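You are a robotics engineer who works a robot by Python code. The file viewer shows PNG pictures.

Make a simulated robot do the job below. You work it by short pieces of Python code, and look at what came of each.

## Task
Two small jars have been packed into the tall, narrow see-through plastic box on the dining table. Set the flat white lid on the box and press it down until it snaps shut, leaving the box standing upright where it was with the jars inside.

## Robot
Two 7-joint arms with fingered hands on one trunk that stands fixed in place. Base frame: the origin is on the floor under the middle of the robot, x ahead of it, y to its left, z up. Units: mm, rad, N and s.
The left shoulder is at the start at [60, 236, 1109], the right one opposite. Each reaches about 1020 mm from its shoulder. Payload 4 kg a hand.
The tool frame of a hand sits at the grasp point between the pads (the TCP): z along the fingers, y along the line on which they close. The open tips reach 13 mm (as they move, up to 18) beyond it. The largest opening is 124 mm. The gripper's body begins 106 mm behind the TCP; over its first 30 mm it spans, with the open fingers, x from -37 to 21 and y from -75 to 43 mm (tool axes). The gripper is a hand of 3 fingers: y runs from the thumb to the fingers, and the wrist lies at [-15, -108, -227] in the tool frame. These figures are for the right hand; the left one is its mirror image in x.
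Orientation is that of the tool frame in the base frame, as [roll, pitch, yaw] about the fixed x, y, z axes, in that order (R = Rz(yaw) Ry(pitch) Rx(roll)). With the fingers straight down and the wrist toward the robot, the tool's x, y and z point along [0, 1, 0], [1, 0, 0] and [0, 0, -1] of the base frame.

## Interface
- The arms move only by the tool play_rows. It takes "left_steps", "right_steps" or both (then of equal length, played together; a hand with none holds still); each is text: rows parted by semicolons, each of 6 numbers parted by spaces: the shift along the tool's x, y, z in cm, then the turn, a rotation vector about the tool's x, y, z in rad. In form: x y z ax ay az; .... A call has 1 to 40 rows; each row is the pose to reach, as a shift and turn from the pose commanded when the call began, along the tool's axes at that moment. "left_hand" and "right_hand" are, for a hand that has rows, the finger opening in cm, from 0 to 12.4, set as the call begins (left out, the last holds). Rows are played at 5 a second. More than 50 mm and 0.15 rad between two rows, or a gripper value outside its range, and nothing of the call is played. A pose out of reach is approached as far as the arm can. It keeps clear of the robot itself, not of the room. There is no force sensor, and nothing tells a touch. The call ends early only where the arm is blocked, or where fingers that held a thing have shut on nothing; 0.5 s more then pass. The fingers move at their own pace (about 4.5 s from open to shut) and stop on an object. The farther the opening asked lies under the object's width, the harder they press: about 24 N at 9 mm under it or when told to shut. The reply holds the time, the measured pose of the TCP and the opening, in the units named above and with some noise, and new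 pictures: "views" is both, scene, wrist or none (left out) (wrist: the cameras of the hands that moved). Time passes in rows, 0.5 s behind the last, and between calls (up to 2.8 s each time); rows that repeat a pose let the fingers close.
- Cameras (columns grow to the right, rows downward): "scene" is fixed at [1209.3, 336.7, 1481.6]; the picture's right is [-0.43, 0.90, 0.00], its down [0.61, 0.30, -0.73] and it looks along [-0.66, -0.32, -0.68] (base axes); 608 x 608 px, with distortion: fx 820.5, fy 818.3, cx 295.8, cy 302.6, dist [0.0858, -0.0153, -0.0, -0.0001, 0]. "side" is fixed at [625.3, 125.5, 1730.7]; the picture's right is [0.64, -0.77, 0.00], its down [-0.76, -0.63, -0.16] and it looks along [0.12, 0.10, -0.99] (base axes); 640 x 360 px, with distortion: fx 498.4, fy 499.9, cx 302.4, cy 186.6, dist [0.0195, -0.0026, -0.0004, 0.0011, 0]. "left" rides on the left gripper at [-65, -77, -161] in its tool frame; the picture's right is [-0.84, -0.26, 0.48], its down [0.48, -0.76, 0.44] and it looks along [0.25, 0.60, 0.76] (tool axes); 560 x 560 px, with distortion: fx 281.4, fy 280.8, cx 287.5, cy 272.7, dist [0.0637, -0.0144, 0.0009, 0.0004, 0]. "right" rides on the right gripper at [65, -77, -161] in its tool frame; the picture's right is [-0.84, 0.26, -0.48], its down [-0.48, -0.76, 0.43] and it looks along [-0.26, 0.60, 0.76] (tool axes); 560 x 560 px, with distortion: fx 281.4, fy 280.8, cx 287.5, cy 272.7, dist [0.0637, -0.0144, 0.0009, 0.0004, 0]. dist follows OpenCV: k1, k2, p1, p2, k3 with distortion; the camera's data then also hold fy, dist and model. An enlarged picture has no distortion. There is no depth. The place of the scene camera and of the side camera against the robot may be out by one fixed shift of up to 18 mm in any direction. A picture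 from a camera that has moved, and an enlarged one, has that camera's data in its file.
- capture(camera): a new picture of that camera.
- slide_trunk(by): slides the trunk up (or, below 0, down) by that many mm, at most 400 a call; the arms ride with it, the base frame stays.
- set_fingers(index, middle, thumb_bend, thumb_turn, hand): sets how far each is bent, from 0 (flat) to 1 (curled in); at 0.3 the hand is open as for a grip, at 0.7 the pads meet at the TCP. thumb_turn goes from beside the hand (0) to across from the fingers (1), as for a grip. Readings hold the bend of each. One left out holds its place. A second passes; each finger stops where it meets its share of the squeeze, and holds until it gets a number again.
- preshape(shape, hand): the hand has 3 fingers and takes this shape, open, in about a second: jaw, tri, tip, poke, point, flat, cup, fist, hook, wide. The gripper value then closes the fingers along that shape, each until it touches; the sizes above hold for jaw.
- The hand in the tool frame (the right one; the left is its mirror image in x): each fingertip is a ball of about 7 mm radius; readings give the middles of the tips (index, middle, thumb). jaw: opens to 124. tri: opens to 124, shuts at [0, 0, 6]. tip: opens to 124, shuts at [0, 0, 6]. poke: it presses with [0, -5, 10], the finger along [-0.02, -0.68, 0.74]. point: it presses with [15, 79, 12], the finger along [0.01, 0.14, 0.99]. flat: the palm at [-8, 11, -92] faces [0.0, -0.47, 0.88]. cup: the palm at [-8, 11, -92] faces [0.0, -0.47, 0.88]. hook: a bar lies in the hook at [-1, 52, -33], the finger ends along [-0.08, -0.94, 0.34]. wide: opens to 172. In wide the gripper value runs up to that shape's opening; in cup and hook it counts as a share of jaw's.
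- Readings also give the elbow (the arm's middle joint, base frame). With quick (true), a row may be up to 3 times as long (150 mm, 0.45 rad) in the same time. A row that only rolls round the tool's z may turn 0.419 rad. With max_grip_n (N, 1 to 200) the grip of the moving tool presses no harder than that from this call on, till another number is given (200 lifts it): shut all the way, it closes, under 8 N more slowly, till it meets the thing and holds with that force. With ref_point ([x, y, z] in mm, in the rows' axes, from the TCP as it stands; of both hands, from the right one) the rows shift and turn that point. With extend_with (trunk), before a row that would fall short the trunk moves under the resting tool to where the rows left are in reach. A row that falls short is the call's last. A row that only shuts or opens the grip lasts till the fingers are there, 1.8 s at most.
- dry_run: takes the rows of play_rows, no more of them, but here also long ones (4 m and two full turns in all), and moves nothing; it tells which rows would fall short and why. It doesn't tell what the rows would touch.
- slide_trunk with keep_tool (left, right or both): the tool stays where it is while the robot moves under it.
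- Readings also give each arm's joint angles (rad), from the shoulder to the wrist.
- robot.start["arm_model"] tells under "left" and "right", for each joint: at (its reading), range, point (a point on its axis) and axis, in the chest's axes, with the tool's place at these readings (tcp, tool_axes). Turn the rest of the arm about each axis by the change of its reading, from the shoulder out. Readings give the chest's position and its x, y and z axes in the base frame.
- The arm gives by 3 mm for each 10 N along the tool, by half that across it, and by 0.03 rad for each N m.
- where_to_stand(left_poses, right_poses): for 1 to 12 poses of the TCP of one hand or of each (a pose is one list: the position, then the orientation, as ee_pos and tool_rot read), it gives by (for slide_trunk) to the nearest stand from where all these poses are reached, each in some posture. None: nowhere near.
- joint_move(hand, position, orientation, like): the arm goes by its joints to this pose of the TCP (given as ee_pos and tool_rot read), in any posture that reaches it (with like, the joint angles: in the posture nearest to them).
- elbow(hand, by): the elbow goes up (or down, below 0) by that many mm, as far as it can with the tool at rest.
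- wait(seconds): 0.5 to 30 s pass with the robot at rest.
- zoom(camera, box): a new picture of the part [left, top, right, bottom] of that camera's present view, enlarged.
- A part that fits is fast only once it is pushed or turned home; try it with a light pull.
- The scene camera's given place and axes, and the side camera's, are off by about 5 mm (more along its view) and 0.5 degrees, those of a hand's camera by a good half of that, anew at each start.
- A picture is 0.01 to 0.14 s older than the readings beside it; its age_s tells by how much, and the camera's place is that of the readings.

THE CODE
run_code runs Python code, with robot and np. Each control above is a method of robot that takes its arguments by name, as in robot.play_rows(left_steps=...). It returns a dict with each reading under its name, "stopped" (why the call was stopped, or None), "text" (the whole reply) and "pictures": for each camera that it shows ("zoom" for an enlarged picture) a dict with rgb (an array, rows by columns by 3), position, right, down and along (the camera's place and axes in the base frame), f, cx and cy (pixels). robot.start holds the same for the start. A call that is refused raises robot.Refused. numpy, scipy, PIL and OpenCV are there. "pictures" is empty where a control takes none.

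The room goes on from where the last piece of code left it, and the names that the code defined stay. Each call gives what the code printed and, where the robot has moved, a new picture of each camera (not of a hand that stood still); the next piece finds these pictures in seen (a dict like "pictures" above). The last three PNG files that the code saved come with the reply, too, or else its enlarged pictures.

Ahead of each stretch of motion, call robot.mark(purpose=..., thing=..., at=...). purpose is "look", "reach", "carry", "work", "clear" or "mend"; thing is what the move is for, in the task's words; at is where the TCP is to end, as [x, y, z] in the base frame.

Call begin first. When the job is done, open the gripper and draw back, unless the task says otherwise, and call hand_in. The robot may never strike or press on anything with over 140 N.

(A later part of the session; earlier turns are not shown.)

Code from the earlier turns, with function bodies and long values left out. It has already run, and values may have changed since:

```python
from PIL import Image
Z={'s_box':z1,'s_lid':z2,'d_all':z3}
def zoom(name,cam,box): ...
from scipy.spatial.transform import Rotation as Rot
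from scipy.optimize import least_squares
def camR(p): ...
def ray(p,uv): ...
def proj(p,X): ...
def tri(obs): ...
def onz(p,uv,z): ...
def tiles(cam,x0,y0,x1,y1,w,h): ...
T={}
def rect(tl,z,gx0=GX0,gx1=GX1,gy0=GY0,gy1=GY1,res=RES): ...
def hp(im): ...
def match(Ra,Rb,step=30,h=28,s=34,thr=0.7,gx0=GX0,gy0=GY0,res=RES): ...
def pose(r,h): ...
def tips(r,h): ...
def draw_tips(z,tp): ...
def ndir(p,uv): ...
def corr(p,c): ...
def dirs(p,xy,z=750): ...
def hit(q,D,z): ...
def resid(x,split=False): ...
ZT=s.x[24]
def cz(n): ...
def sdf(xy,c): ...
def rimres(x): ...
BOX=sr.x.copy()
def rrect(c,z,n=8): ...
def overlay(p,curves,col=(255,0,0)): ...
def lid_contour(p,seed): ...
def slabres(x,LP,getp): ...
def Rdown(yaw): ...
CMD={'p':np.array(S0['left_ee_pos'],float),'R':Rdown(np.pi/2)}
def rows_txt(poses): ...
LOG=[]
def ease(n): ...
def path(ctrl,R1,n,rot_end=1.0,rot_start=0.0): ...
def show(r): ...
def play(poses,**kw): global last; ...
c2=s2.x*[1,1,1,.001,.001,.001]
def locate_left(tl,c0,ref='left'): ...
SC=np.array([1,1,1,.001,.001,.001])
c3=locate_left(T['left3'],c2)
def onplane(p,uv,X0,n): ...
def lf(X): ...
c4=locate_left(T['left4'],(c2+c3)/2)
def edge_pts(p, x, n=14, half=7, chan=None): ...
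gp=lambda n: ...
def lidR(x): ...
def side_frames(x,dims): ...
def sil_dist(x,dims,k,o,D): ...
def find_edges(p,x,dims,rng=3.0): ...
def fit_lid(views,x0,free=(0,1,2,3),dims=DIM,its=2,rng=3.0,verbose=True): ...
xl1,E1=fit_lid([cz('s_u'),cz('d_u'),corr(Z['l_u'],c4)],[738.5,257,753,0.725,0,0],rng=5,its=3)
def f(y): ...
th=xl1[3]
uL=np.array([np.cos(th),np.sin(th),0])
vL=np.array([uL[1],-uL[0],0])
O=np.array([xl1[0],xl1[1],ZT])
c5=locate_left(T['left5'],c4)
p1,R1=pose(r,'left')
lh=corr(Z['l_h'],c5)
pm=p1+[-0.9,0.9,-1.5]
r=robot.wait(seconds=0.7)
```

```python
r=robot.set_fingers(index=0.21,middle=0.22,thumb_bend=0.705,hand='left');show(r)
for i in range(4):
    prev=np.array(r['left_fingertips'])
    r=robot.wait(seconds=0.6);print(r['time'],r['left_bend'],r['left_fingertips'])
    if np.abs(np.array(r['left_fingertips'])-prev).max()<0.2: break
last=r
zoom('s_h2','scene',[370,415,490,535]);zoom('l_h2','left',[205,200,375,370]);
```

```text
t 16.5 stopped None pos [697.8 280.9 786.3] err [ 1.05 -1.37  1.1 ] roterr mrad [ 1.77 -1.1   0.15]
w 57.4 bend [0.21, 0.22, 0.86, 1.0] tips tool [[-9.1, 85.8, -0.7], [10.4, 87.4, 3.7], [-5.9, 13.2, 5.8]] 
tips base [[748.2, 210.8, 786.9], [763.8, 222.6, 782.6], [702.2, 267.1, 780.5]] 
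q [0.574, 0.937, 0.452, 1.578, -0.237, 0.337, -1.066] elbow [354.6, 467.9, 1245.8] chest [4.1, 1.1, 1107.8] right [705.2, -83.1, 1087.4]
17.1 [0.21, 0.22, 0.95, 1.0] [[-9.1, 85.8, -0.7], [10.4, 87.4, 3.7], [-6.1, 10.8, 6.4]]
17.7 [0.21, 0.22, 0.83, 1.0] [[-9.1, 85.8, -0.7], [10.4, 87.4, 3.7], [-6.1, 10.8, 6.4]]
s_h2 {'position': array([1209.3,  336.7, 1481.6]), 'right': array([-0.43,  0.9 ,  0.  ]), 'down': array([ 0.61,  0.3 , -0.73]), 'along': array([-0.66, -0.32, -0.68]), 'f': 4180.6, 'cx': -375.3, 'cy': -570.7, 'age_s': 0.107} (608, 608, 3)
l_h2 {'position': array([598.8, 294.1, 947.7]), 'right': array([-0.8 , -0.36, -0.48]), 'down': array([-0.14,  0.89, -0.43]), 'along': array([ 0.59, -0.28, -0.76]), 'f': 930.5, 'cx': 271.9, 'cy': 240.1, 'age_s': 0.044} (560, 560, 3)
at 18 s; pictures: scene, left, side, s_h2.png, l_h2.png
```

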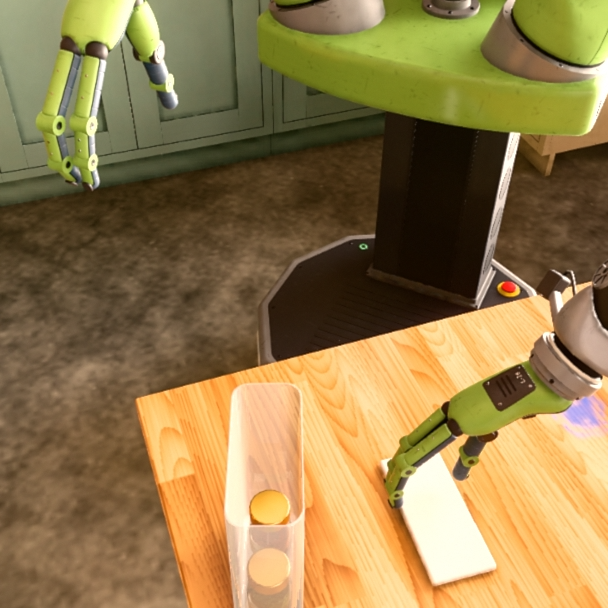

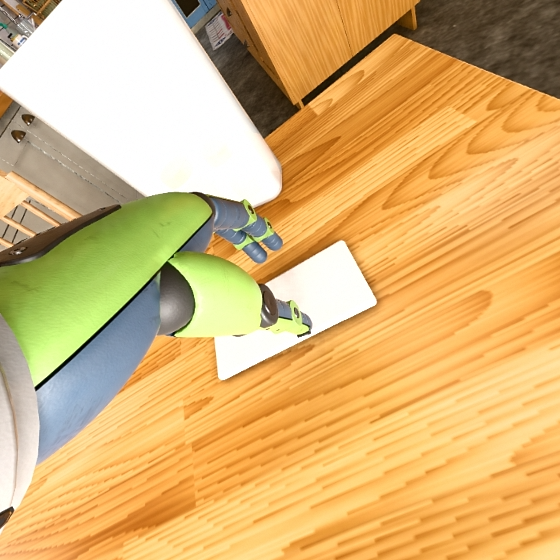

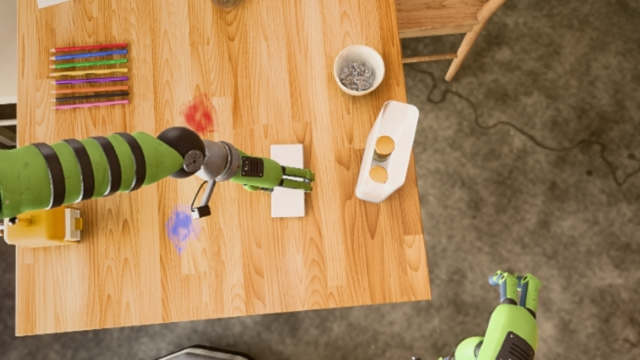

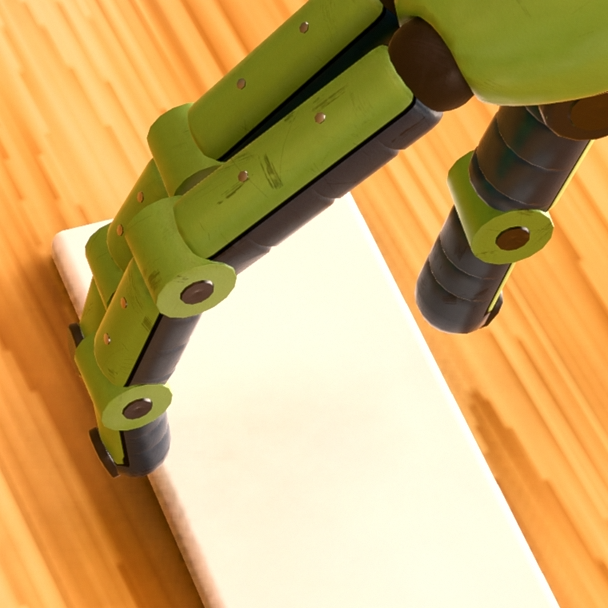

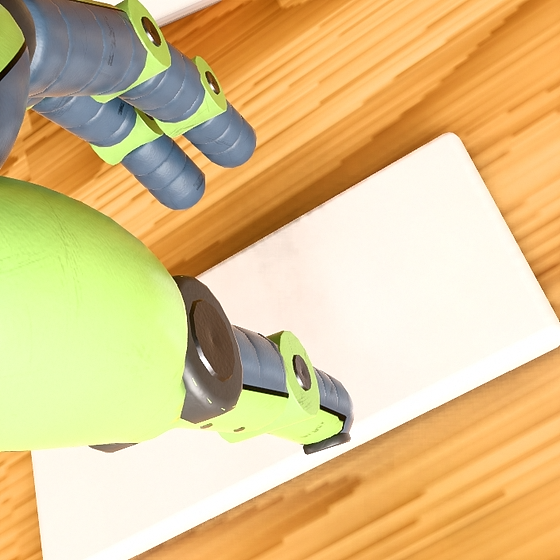

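```python
r=robot.set_fingers(thumb_bend=0.63,hand='left');show(r)
def grip_frame(tp):
    i,m,t=np.array(tp,float);mid=(i+m)/2
    y=(mid-t)/np.linalg.norm(mid-t);z=np.cross(m-i,y);z/=np.linalg.norm(z);x=np.cross(y,z)
    return (mid+t)/2,np.c_[x,y,z]
gc,gR=grip_frame([[-9,83,0.4],[10.4,84.5,4.1],[-5.8,5,6.6]]);print(gc,np.degrees(Rot.from_matrix(gR).as_rotvec()))
def tcp_for(c,yaw):
    R=Rdown(yaw)@gR.T;return np.array(c,float)-R@gc,R
ps=[tcp_for([O[0],O[1],757],th),tcp_for([O[0],O[1],990],th),tcp_for([BOX[0],BOX[1],990],BOX[2]),tcp_for([BOX[0],BOX[1],950],BOX[2])]
print(robot.dry_run(left_steps=rows_txt(ps))['text'])
for p,R in ps: print(p,'wrist',p+R@[15,-108,-227],np.linalg.norm(p+R@[15,-108,-227]-[62,236,1108]),'cam',p+R@[-65,-77,-161])
```

```text
t 18.8 stopped None pos [697.8 280.9 786.3] err [ 1.05 -1.37  1.1 ] roterr mrad [ 1.77 -1.1   0.15]
w 77.3 bend [0.21, 0.22, 0.35, 1.0] tips tool [[-9.1, 85.8, -0.7], [10.4, 87.4, 3.7], [-3.0, -6.2, 10.0]] 
tips base [[748.2, 210.8, 786.9], [763.8, 222.6, 782.6], [691.4, 283.5, 776.3]] 
q [0.574, 0.937, 0.452, 1.578, -0.237, 0.337, -1.066] elbow [354.6, 467.9, 1245.8] chest [4.1, 1.1, 1107.8] right [705.2, -83.1, 1087.4]
[-2.55 44.38  4.42] [ -3.61 -11.23  -4.39]
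every row is in reach
left fingertips at the last pose, as now bent (base frame): [[882.0, 96.0, 952.0], [901.0, 103.0, 951.0], [855.0, 185.0, 949.0]]
[712.99 293.69 764.92] wrist [633.77 348.65 997.56] 593.1353453213967 cam [597.24 288.36 915.42]
[712.99 293.69 997.92] wrist [ 633.77  348.65 1230.56] 595.5127022758887 cam [ 597.24  288.36 1148.42]
[857.59 180.   997.92] wrist [ 795.95  254.14 1230.56] 744.3335881089212 cam [ 744.63  205.81 1148.42]
[857.59 180.   957.92] wrist [ 795.95  254.14 1190.56] 738.8013044924436 cam [ 744.63  205.81 1108.42]
at 19 s; pictures: scene, left, side
```

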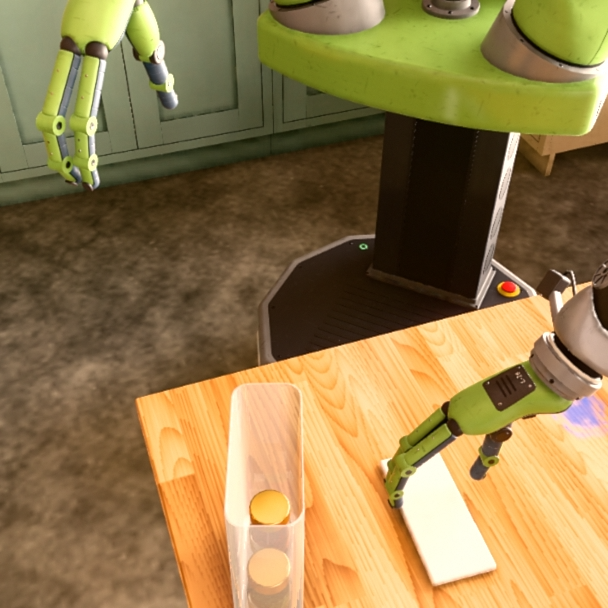

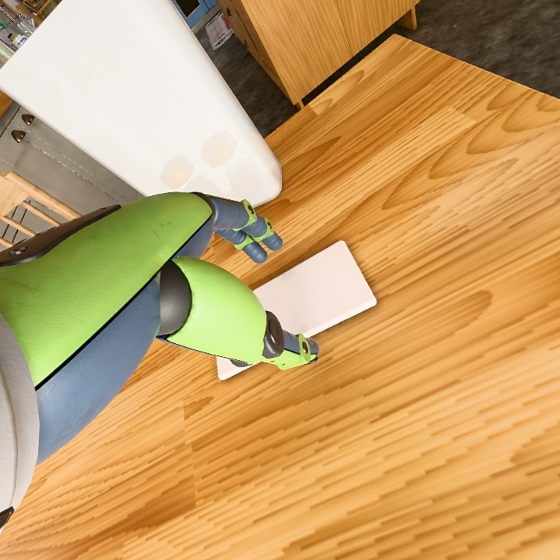

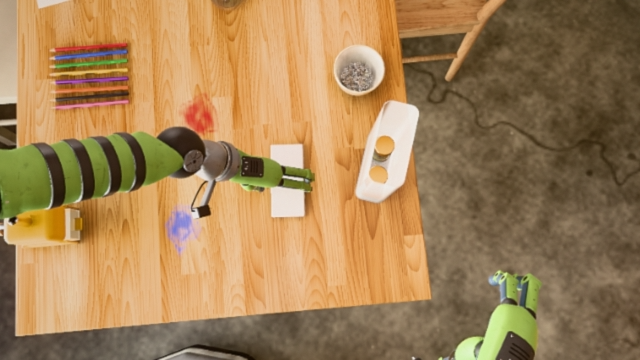

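```python
gc,gR=grip_frame([[-9,82.5,0.6],[10.4,84,4.2],[-5,4.5,7.9]]);print(gc,np.degrees(Rot.from_matrix(gR).as_rotvec()))
pg,Rg=tcp_for([O[0],O[1],755.5],th)
robot.mark(purpose='mend',thing='flat white lid',at=pg.round(1).tolist())
r=play(path([pg+[0,0,24],pg+[0,0,11]],Rg,7,rot_end=0.9))
print('tips in lid frame (readings)',np.array([lf(X+[-0.9,0.9,-1]) for X in tips(r,'left')]))
T['left6']=tiles('left',200,120,560,560,230,230)
c6=locate_left(T['left6'],c5)
print('cam shift vs c5',corr(T['left6'][0],c6)['position']-corr(T['left6'][0],c5)['position'])
zoom('s_h3','scene',[365,430,505,570]);zoom('l_h3','left',[205,200,385,380]);
```

```text
[-2.15 43.88  5.15] [ -4.37 -11.    -3.74]
t 20.7 stopped None pos [712.8 290.7 778.5] err [ 0.25 -1.84  2.96] roterr mrad [-0.19 -1.3  -3.64]
w 69.0 bend [0.21, 0.22, 0.39, 1.0] tips tool [[-9.1, 85.8, -0.7], [10.4, 87.4, 3.7], [-4.2, 3.9, 8.7]] 
tips base [[758.6, 218.0, 770.5], [775.2, 229.2, 769.8], [712.8, 286.7, 768.9]] 
q [0.426, 0.911, 0.284, 1.607, -0.337, 0.204, -1.045] elbow [372.5, 431.0, 1265.7] chest [4.2, 1.0, 1107.8] right [705.2, -83.2, 1087.4]
tips in lid frame (readings) [[-11.76  41.85  20.57]
 [  8.09  44.61  19.82]
 [ -0.15 -39.9   18.94]]
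n 90 corr [-0.29 -0.21 -3.06 -3.7   0.58  2.59] res 0.11037004440049714
cam shift vs c5 [ 0.46 -1.63  0.44]
s_h3 {'position': array([1209.3,  336.7, 1481.6]), 'right': array([-0.43,  0.9 ,  0.  ]), 'down': array([ 0.61,  0.3 , -0.73]), 'along': array([-0.66, -0.32, -0.68]), 'f': 3586.2, 'cx': -299.8, 'cy': -553.8, 'age_s': 0.112} (608, 608, 3)
l_h3 {'position': array([597.6, 283.3, 927.3]), 'right': array([-0.76, -0.21, -0.61]), 'down': array([-0.05,  0.96, -0.27]), 'along': array([ 0.64, -0.18, -0.74]), 'f': 879.9, 'cx': 257.1, 'cy': 227.0, 'age_s': 0.016} (560, 560, 3)
at 21 s; pictures: scene, left, side, s_h3.png, l_h3.png
```

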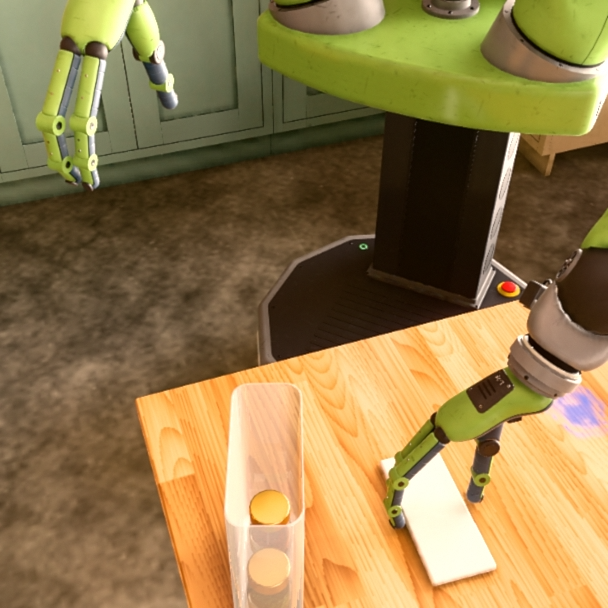

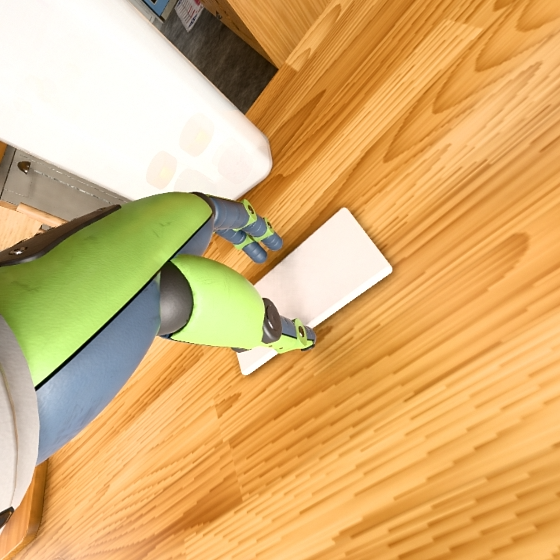

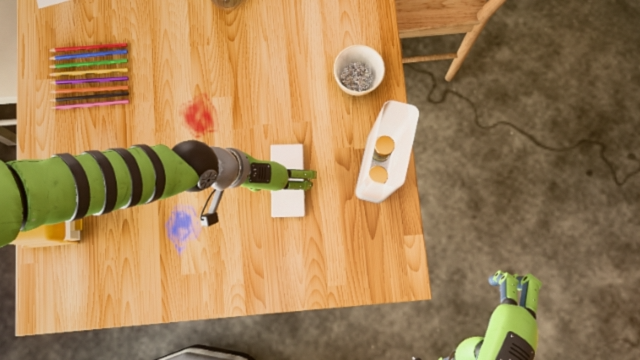

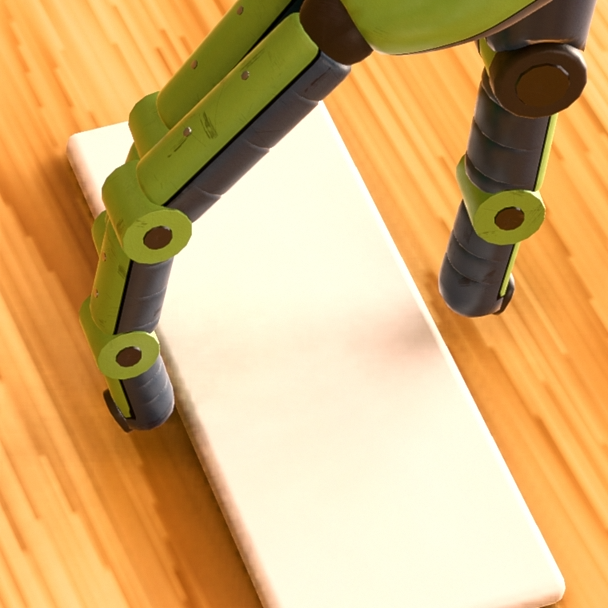

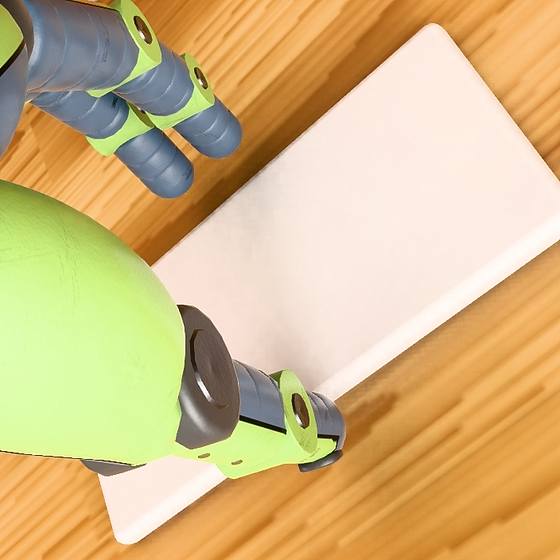

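```python
lh=corr(Z['l_h3'],c6)
for a,b in [((168,172),(145,401)),((313,432),(470,286))]:
    Y,e=tri([(lh,a),(cz('s_h3'),b)]);print(lf(Y),e)
# hand pose from the located camera
cm=np.mean([c2,c3,c4,c5,c6],0);print(cm/SC)
def tool_from_cam(p,c,r):
    pt,Rt=pose(r,'left');a=corr(p,cm);b=corr(p,c)
    dR=camR(b).T@camR(a);return b['position']+dR@(pt-a['position']),dR@Rt
pt,Rt=tool_from_cam(T['left6'][0],c6,r);print(pt-pose(r,'left')[0])
zoom('d_h3','side',[245,150,352,210])
tp=tips(r,'left')+[-0.9,0.9,-1]
a=draw_tips(lh,tp);b=draw_tips(cz('s_h3'),tp)
Image.fromarray(np.hstack([np.pad(a,((0,48),(0,0),(0,0))),b])).save('a.png');Image.fromarray(draw_tips(cz('d_h3'),tp)).save('d_h3.png')
```

```text
[ 8.25 44.3  17.65] [0.6, 0.6]
[ -0.13 -41.77  15.09] [0.4, 0.4]
[-0.06  1.01 -3.2  -4.69 -0.31  3.06]
[ 0.44 -0.93  0.45]
d_h3 {'position': array([ 625.3,  125.5, 1730.7]), 'right': array([ 0.64, -0.77,  0.  ]), 'down': array([-0.76, -0.63, -0.16]), 'along': array([ 0.12,  0.1 , -0.99]), 'f': 2979.8, 'cx': 343.3, 'cy': 218.4, 'age_s': 0.091} (358, 640, 3)
[213.3 130.5  26.2] [162.4 170.6  25.2] [300.3 420.9  31.7] 
[122.4 317.   30.2] [141.9 394.   30.7] [466.7 279.1  29.9] 
[379.6 202.1  21.3] [386.2 142.9  21.2] [130.7 174.7  21.2]
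at 21 s; pictures: a.png, d_h3.png
```

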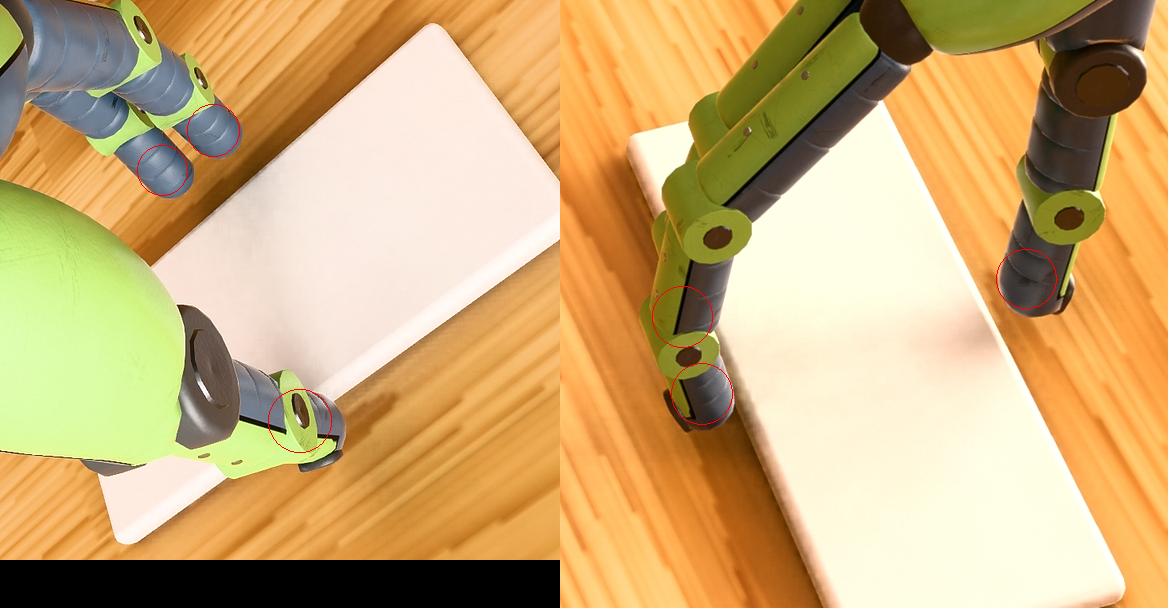

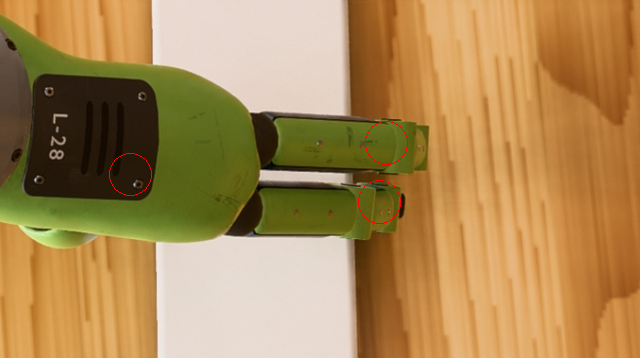

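```python
def about(c,dR,dp):
    return c+dR@(CMD['p']-c)+dp,dR@CMD['R']
cg=CMD['p']+CMD['R']@gc
pg,Rg=about(cg,Rot.from_euler('z',np.radians(1.1)).as_matrix(),-0.7*vL+0.8*uL+[0,0,-12.3])
robot.mark(purpose='mend',thing='flat white lid',at=pg.round(1).tolist())
r=play(path([pg],Rg,4))
print(np.array([lf(X+[-0.9,0.9,-1]) for X in tips(r,'left')]))
zoom('s_h4','scene',[365,430,505,570]);zoom('l_h4','left',[205,200,385,380]);
```

```text
t 21.9 stopped None pos [712.7 290.7 768. ] err [ 0.68 -2.39  4.76] roterr mrad [-2.18 -0.35 -1.03]
w 71.1 bend [0.21, 0.22, 0.85, 1.0] tips tool [[-9.1, 85.8, -0.7], [10.4, 87.4, 3.7], [-4.1, 0.9, 9.8]] 
tips base [[760.0, 219.0, 760.1], [776.4, 230.5, 759.3], [711.1, 289.3, 757.6]] 
q [0.419, 0.927, 0.267, 1.6, -0.332, 0.187, -1.03] elbow [373.3, 428.7, 1259.9] chest [1.3, 1.8, 1108.5] right [703.8, -83.9, 1087.1]
[[-10.    42.08  10.17]
 [  9.9   44.41   9.38]
 [  0.25 -42.96   7.63]]
s_h4 {'position': array([1209.3,  336.7, 1481.6]), 'right': array([-0.43,  0.9 ,  0.  ]), 'down': array([ 0.61,  0.3 , -0.73]), 'along': array([-0.66, -0.32, -0.68]), 'f': 3586.2, 'cx': -299.8, 'cy': -553.8, 'age_s': 0.117} (608, 608, 3)
l_h4 {'position': array([598.2, 282. , 920.3]), 'right': array([-0.76, -0.23, -0.61]), 'down': array([-0.07,  0.96, -0.27]), 'along': array([ 0.65, -0.17, -0.75]), 'f': 879.9, 'cx': 257.1, 'cy': 227.0, 'age_s': 0.022} (560, 560, 3)
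at 22 s; pictures: scene, left, side, s_h4.png, l_h4.png
```

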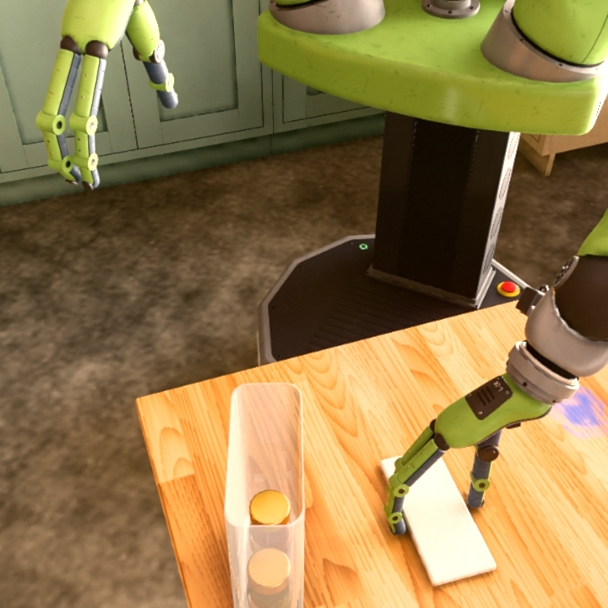

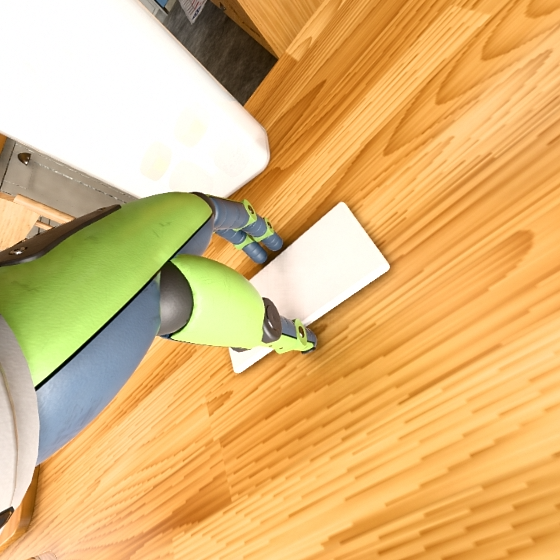

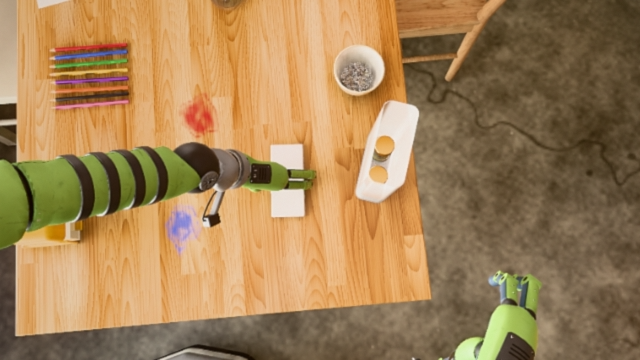

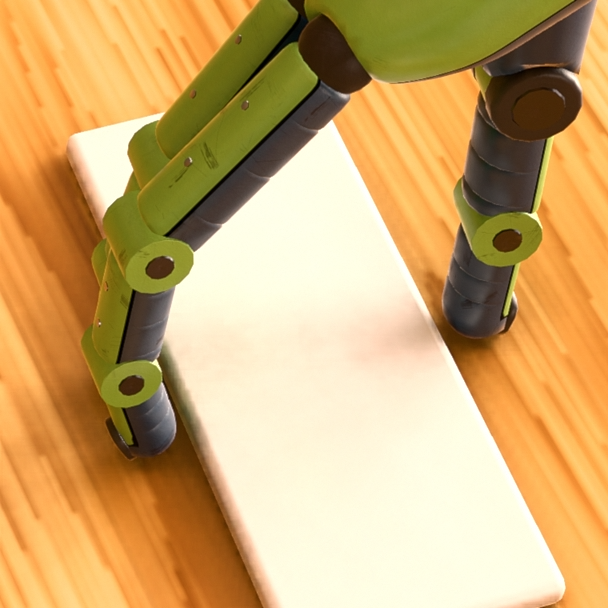

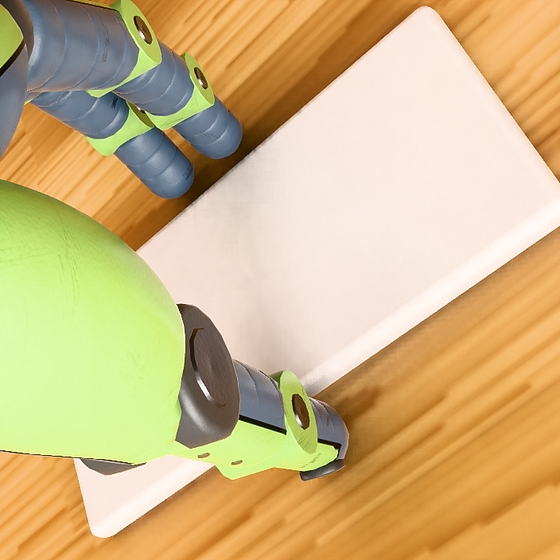

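```python
r=robot.set_fingers(index=0.34,middle=0.34,thumb_bend=0.8,hand='left');show(r)
for i in range(4):
    prev=np.array(r['left_fingertips'])
    r=robot.wait(seconds=0.5);print(r['time'],r['left_bend'],r['left_fingertips'],r['left_ee_pos'])
    if np.abs(np.array(r['left_fingertips'])-prev).max()<0.25: break
last=r;show(r)
print(np.array([lf(X+[-0.9,0.9,-1]) for X in tips(r,'left')]))
zoom('s_h5','scene',[365,430,505,570]);zoom('l_h5','left',[205,200,385,380]);
```

```text
t 23.4 stopped None pos [714.3 289.6 768.3] err [ 2.28 -3.49  5.06] roterr mrad [-13.33 -13.13  -2.24]
w 71.0 bend [0.36, 0.29, 0.39, 1.0] tips tool [[-8.4, 61.3, 5.3], [9.5, 70.1, 7.8], [-1.3, -25.0, 12.1]] 
tips base [[747.3, 238.1, 757.6], [766.9, 242.7, 758.0], [698.8, 310.1, 757.8]] 
q [0.435, 0.93, 0.286, 1.604, -0.333, 0.176, -1.04] elbow [373.3, 430.8, 1258.1] chest [1.7, 1.7, 1108.4] right [704.4, -83.0, 1087.5]
23.9 [0.34, 0.32, 0.32, 1.0] [[-8.0, 62.7, 4.4], [9.8, 64.7, 7.9], [-0.7, -24.7, 10.4]] [712.5, 291.0, 768.5]
24.4 [0.33, 0.33, 0.4, 1.0] [[-8.0, 64.3, 5.2], [10.1, 63.0, 8.0], [-0.7, -24.7, 10.4]] [713.7, 290.8, 769.2]
24.9 [0.34, 0.33, 0.4, 1.0] [[-9.1, 61.9, 4.4], [10.1, 63.6, 8.2], [-0.7, -24.7, 10.4]] [713.9, 290.3, 769.4]
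25.4 [0.34, 0.37, 0.4, 1.0] [[-8.1, 63.4, 5.0], [9.9, 57.7, 8.1], [-0.7, -24.7, 10.4]] [713.5, 290.7, 769.6]
t 25.4 stopped None pos [713.5 290.7 769.6] err [ 1.48 -2.39  6.36] roterr mrad [-13.33 -13.13  -2.24]
w 73.1 bend [0.34, 0.37, 0.4, 1.0] tips tool [[-8.1, 63.4, 5.0], [9.9, 57.7, 8.1], [-0.7, -24.7, 10.4]] 
tips base [[748.0, 237.7, 759.1], [758.5, 253.7, 759.9], [698.4, 311.1, 760.8]] 
q [0.436, 0.929, 0.288, 1.604, -0.333, 0.176, -1.042] elbow [374.5, 433.2, 1257.1] chest [1.5, 1.7, 1108.4] right [704.2, -83.0, 1087.6]
[[ -6.51  20.12   9.2 ]
 [ 11.97  15.2    9.95]
 [  5.36 -67.64  10.9 ]]
s_h5 {'position': array([1209.3,  336.7, 1481.6]), 'right': array([-0.43,  0.9 ,  0.  ]), 'down': array([ 0.61,  0.3 , -0.73]), 'along': array([-0.66, -0.32, -0.68]), 'f': 3586.2, 'cx': -299.8, 'cy': -553.8, 'age_s': 0.059} (608, 608, 3)
l_h5 {'position': array([598.2, 281.6, 919.5]), 'right': array([-0.75, -0.23, -0.61]), 'down': array([-0.06,  0.96, -0.29]), 'along': array([ 0.65, -0.18, -0.74]), 'f': 879.9, 'cx': 257.1, 'cy': 227.0, 'age_s': 0.029} (560, 560, 3)
at 26 s; pictures: scene, side, s_h5.png, l_h5.png
```

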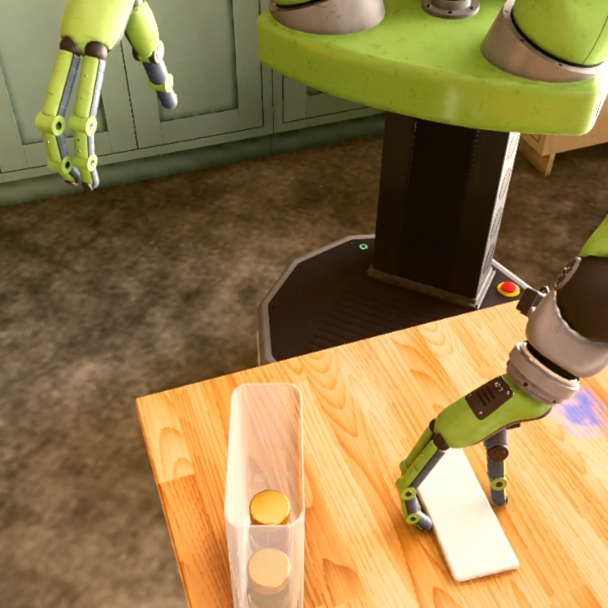

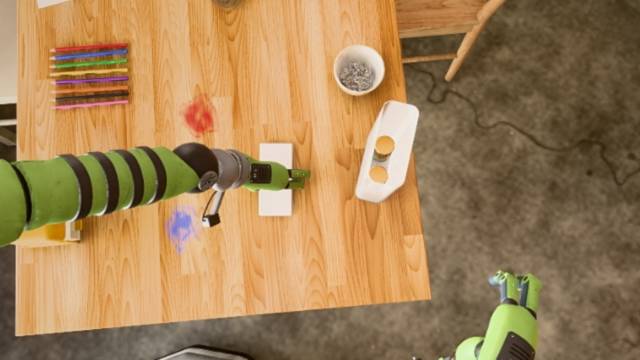

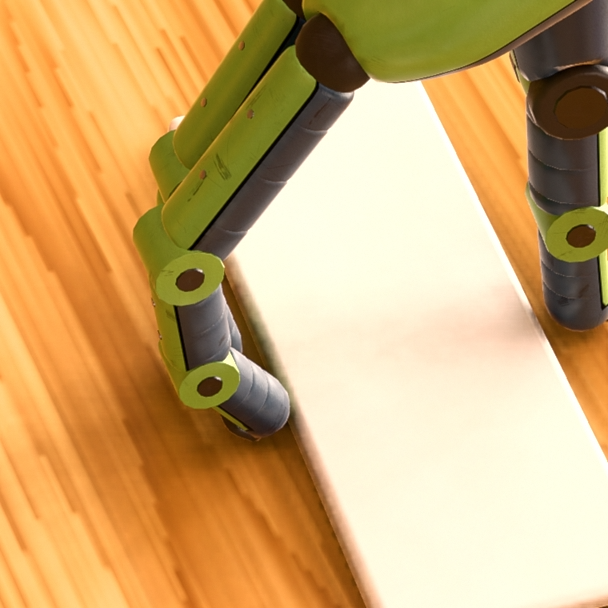

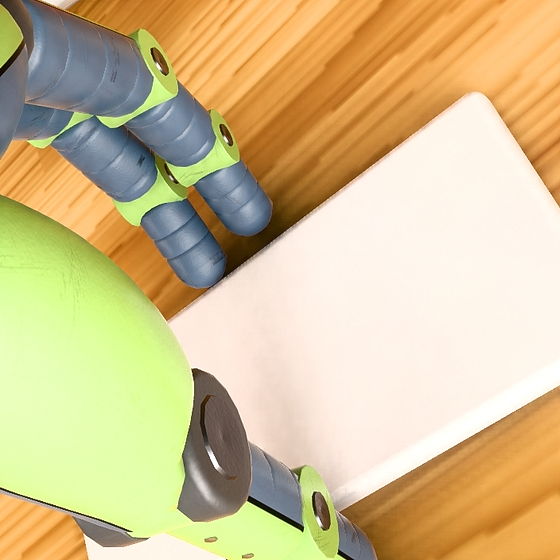

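```python
r5=r;r4=LOG[-1];r3=LOG[-2]
T['left7']=tiles('left',200,120,560,560,230,230)
c7=locate_left(T['left7'],cm)
def cam_in_tool():
    Rc=camR({'right':[-0.8373,-0.2578,0.4821],'down':[0.4836,-0.7607,0.433],'along':[0.2551,0.5957,0.7616]})
    p={'position':np.array([-65.,-77,-161]),'right':Rc[0],'down':Rc[1],'along':Rc[2]}
    return corr(p,cm)
CT=cam_in_tool()
def tool_pose(q):
    R=camR(q).T@camR(CT);return q['position']-R@CT['position'],R
for nm,k,c,rr in [('pre','left2',c2,LOG[0]),('g','left3',c3,LOG[1]),('h3','left6',c6,r3),('now','left7',c7,r5)]:
    p,R=tool_pose(corr(T[k][0],c))
    print(nm,p,p-pose(rr,'left')[0],1000*Rot.from_matrix(R@pose(rr,'left')[1].T).as_rotvec(),'tip heights',(p+np.array(rr['left_fingertips'])@R.T)[:,2]-ZT)
print('now vs cmd',p-CMD['p'],1000*Rot.from_matrix(R@CMD['R'].T).as_rotvec())
pn,Rn=p,R
zoom('s_l5','scene',[385,430,545,590]);zoom('d_l5','side',[190,130,368,230]);zoom('l_l5','left',[205,200,425,420])
xl2,E2=fit_lid([cz('s_l5'),cz('d_l5'),corr(Z['l_l5'],c7)],np.r_[xl1[:3]-23*vL+2*uL,xl1[3:]],rng=5,its=3)
O2=np.r_[xl2[:2],ZT];u2=np.array([np.cos(xl2[3]),np.sin(xl2[3]),0]);v2=np.array([u2[1],-u2[0],0])
print(((pn+np.array(r5['left_fingertips'])@Rn.T)-O2)@np.c_[u2,v2,[0,0,1]])
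```

```text
n 59 corr [-0.21  2.15 -1.76 -7.88 -2.04  3.93] res 0.13903678849359835
pre [726.53 230.08 797.28] [ 0.23 -1.12 -1.62] [-1.02 -2.42 -2.25] tip heights [44.07 43.19 43.7 ]
g [726.58 229.42 762.79] [ 0.88 -1.18 -0.01] [-0.38 -1.17 -2.53] tip heights [9.52 8.63 9.27]
h3 [712.68 289.73 776.5 ] [-0.12 -0.97 -2.  ] [ 0.44 -3.14  0.95] tip heights [19.69 18.99 17.93]
now [714.71 289.17 767.6 ] [ 1.21 -1.53 -2.  ] [-4.84  2.53 -2.84] tip heights [8.37 9.01 9.84]
now vs cmd [ 2.68 -3.92  4.36] [-18.19 -10.58  -5.04]
s_l5 {'position': array([1209.3,  336.7, 1481.6]), 'right': array([-0.43,  0.9 ,  0.  ]), 'down': array([ 0.61,  0.3 , -0.73]), 'along': array([-0.66, -0.32, -0.68]), 'f': 3146.2, 'cx': -338.6, 'cy': -485.1, 'age_s': 0.059} (608, 608, 3)
d_l5 {'position': array([ 625.3,  125.5, 1730.7]), 'right': array([ 0.64, -0.77,  0.  ]), 'down': array([-0.76, -0.63, -0.16]), 'along': array([ 0.12,  0.1 , -0.99]), 'f': 1791.3, 'cx': 404.1, 'cy': 202.7, 'age_s': 0.105} (358, 640, 3)
l_l5 {'position': array([598.2, 281.6, 919.5]), 'right': array([-0.75, -0.23, -0.61]), 'down': array([-0.06,  0.96, -0.29]), 'along': array([ 0.65, -0.18, -0.74]), 'f': 724.1, 'cx': 211.2, 'cy': 186.7, 'age_s': 0.029} (560, 560, 3)
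lid [725.05 277.78 752.7 ] [40.01  0.    0.  ] [[(0, 37, 0.04), (2, 90, 0.16), (3, 26, -0.2)], [(0, 37, -0.13), (1, 37, 0.0), (2, 48, -0.12), (3, 64, 0.42)], [(0, 15, -0.29), (1, 37, -0.25), (2, 69, -0.0), (3, 55, -0.08)]]
[[ -8.47  47.42   8.37]
 [  9.87  41.99   9.01]
 [  0.97 -40.64   9.84]]
at 26 s; pictures: s_l5.png, d_l5.png, l_l5.png
```

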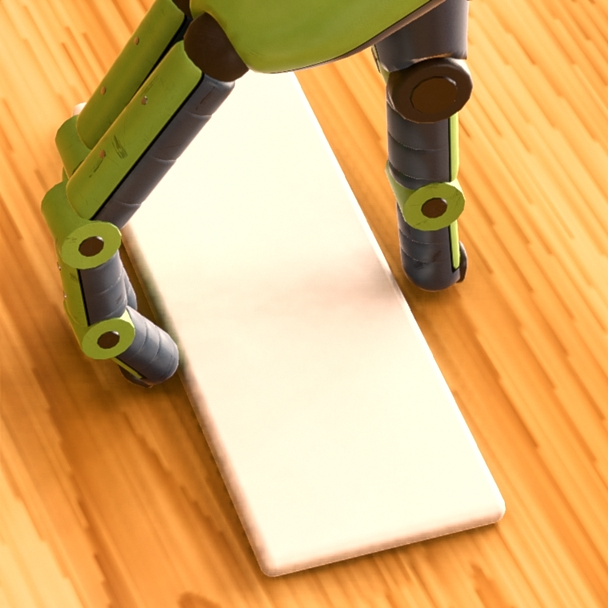

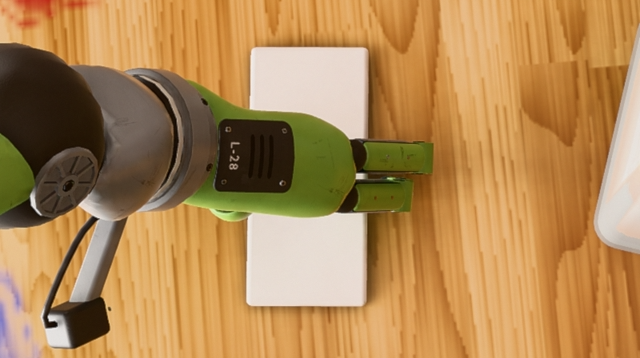

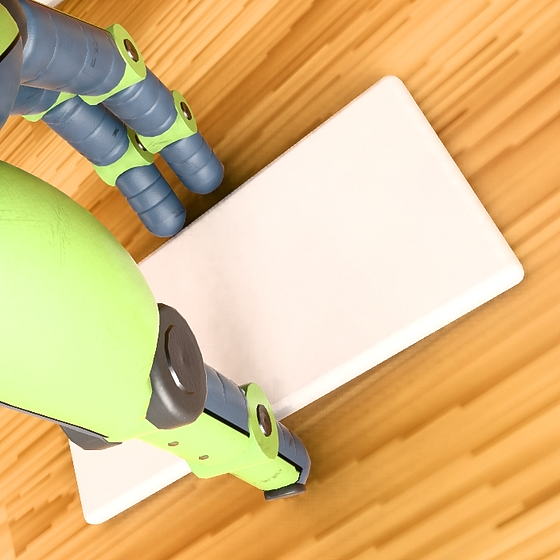

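```python
dP=np.array([0.3,-2.6,1.0]);dRm=Rot.from_rotvec([0,-0.003,-0.002]).as_matrix()
tp=np.array([[-8,64,4.9],[10,64,7.9],[-1.5,-17,10.8]])
print('relaxed heights',(CMD['p']+dP+tp@(dRm@CMD['R']).T)[:,2]-ZT)
want=np.array([9.3,9.3,7.8])
cg=CMD['p']+CMD['R']@((tp[0]+tp[1])/4+tp[2]/2)
def f(x):
    p,R=about(cg,Rot.from_rotvec(x[0]*u2+x[1]*v2).as_matrix(),np.array([0,0,x[2]]))
    return np.r_[(p+dP+tp@(dRm@R).T)[:,2]-ZT-want,x[1]*15]
x=least_squares(f,[0,0,0]).x;print(np.degrees(x[:2]),x[2],f(x))
pg,Rg=about(cg,Rot.from_rotvec(x[0]*u2+x[1]*v2).as_matrix(),np.array([0,0,x[2]]))
robot.mark(purpose='mend',thing='flat white lid',at=pg.round(1).tolist())
r=play(path([pg],Rg,2)+[(pg,Rg)])
def rel(r): return ((tips(r,'left')+[0.5,-1.2,-1.6])-O2)@np.c_[u2,v2,[0,0,1]]
print(rel(r))
zoom('s_l6','scene',[385,430,545,590]);zoom('l_l6','left',[205,200,425,420]);
```

```text
relaxed heights [3.86 4.35 5.81]
[-2.27 -0.66] 3.593497254741564 [-0.14  0.14  0.   -0.17]
t 26.8 stopped None pos [713.2 291.6 768.4] err [ 1.34 -1.87  2.46] roterr mrad [-0.4   1.37  0.04]
w 82.9 bend [0.35, 0.37, 0.4, 1.0] tips tool [[-8.9, 62.0, 4.9], [9.9, 57.7, 8.1], [0.9, -34.9, 9.8]] 
tips base [[746.3, 239.0, 759.4], [758.3, 254.4, 759.7], [692.8, 320.5, 760.4]] 
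q [0.48, 0.935, 0.33, 1.607, -0.332, 0.18, -1.061] elbow [368.6, 444.7, 1250.5] chest [2.0, 1.4, 1108.3] right [704.4, -83.1, 1087.6]
[[ -9.02  44.64   8.81]
 [ 10.09  40.51   9.16]
 [  2.34 -52.21   9.88]]
s_l6 {'position': array([1209.3,  336.7, 1481.6]), 'right': array([-0.43,  0.9 ,  0.  ]), 'down': array([ 0.61,  0.3 , -0.73]), 'along': array([-0.66, -0.32, -0.68]), 'f': 3146.2, 'cx': -338.6, 'cy': -485.1, 'age_s': 0.115} (608, 608, 3)
l_l6 {'position': array([597.7, 288.4, 917.1]), 'right': array([-0.75, -0.25, -0.61]), 'down': array([-0.06,  0.95, -0.31]), 'along': array([ 0.66, -0.19, -0.73]), 'f': 724.1, 'cx': 211.2, 'cy': 186.7, 'age_s': 0.019} (560, 560, 3)
at 27 s; pictures: scene, left, side, s_l6.png, l_l6.png
```

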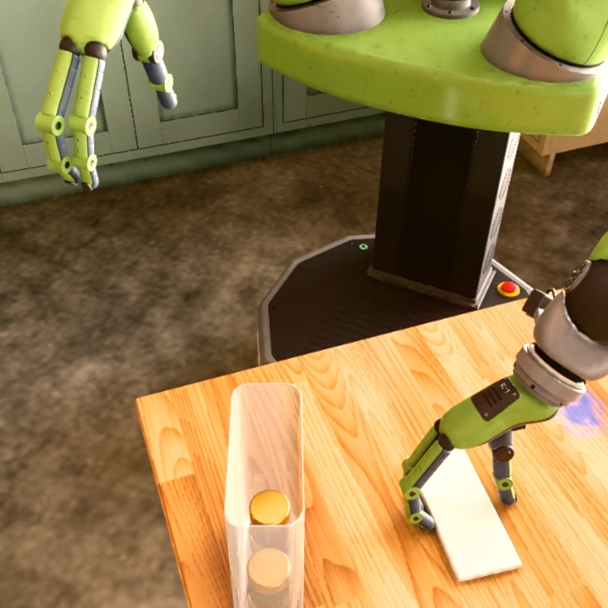

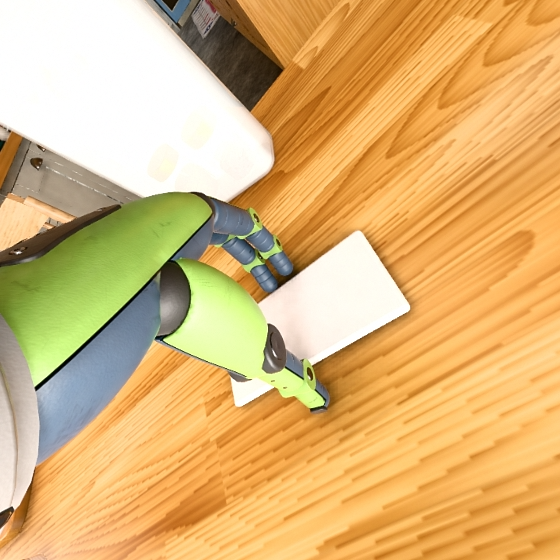

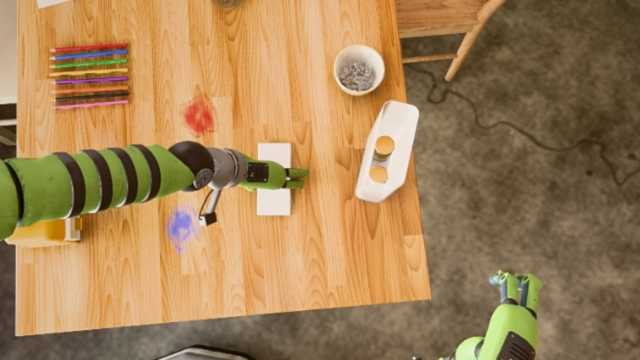

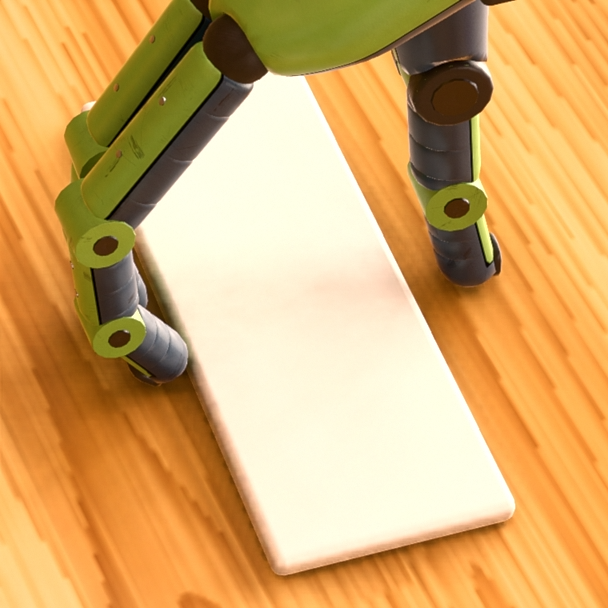

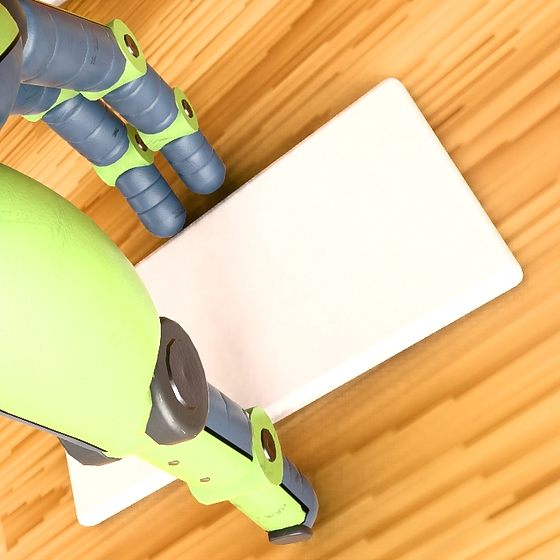

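```python
r=robot.set_fingers(thumb_bend=0.72,hand='left');show(r);print(rel(r))
for i in range(2):
    r=robot.wait(seconds=0.5);print(r['time'],r['left_gripper_width'],r['left_bend'],r['left_fingertips'],r['left_ee_pos'])
last=r;print(rel(r))
zoom('s_l7','scene',[385,430,545,590]);zoom('l_l7','left',[205,200,425,420]);
```

```text
t 28.2 stopped None pos [713.2 291.6 768.6] err [ 1.34 -1.87  2.66] roterr mrad [-1.65  2.93 -1.96]
w 64.2 bend [0.35, 0.35, 0.63, 1.0] tips tool [[-8.9, 62.0, 4.9], [9.3, 59.8, 7.9], [-2.4, -17.0, 7.7]] 
tips base [[746.2, 238.9, 759.6], [759.1, 252.3, 759.9], [701.4, 304.3, 761.3]] 
q [0.48, 0.935, 0.33, 1.607, -0.332, 0.182, -1.061] elbow [368.6, 444.7, 1250.5] chest [2.0, 1.4, 1108.4] right [704.4, -83.0, 1087.6]
[[ -9.16  44.62   9.03]
 [  9.31  42.63   9.34]
 [ -1.42 -34.3   10.8 ]]
28.7 63.0 [0.34, 0.35, 0.64, 1.0] [[-8.9, 62.0, 4.9], [9.7, 61.3, 9.0], [-2.5, -15.6, 7.8]] [713.2, 291.6, 768.7]
29.2 63.0 [0.34, 0.35, 0.64, 1.0] [[-8.9, 62.0, 4.9], [9.7, 61.3, 9.0], [-2.5, -15.6, 7.8]] [713.2, 291.5, 768.7]
[[ -9.22  44.69   9.13]
 [  9.81  44.17   8.36]
 [ -1.58 -32.83  10.72]]
s_l7 {'position': array([1209.3,  336.7, 1481.6]), 'right': array([-0.43,  0.9 ,  0.  ]), 'down': array([ 0.61,  0.3 , -0.73]), 'along': array([-0.66, -0.32, -0.68]), 'f': 3146.2, 'cx': -338.6, 'cy': -485.1, 'age_s': 0.09} (608, 608, 3)
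l_l7 {'position': array([597.7, 288.3, 917.3]), 'right': array([-0.75, -0.25, -0.61]), 'down': array([-0.06,  0.95, -0.31]), 'along': array([ 0.66, -0.19, -0.73]), 'f': 724.1, 'cx': 211.2, 'cy': 186.7, 'age_s': 0.027} (560, 560, 3)
at 29 s; pictures: scene, left, side, s_l7.png, l_l7.png
```

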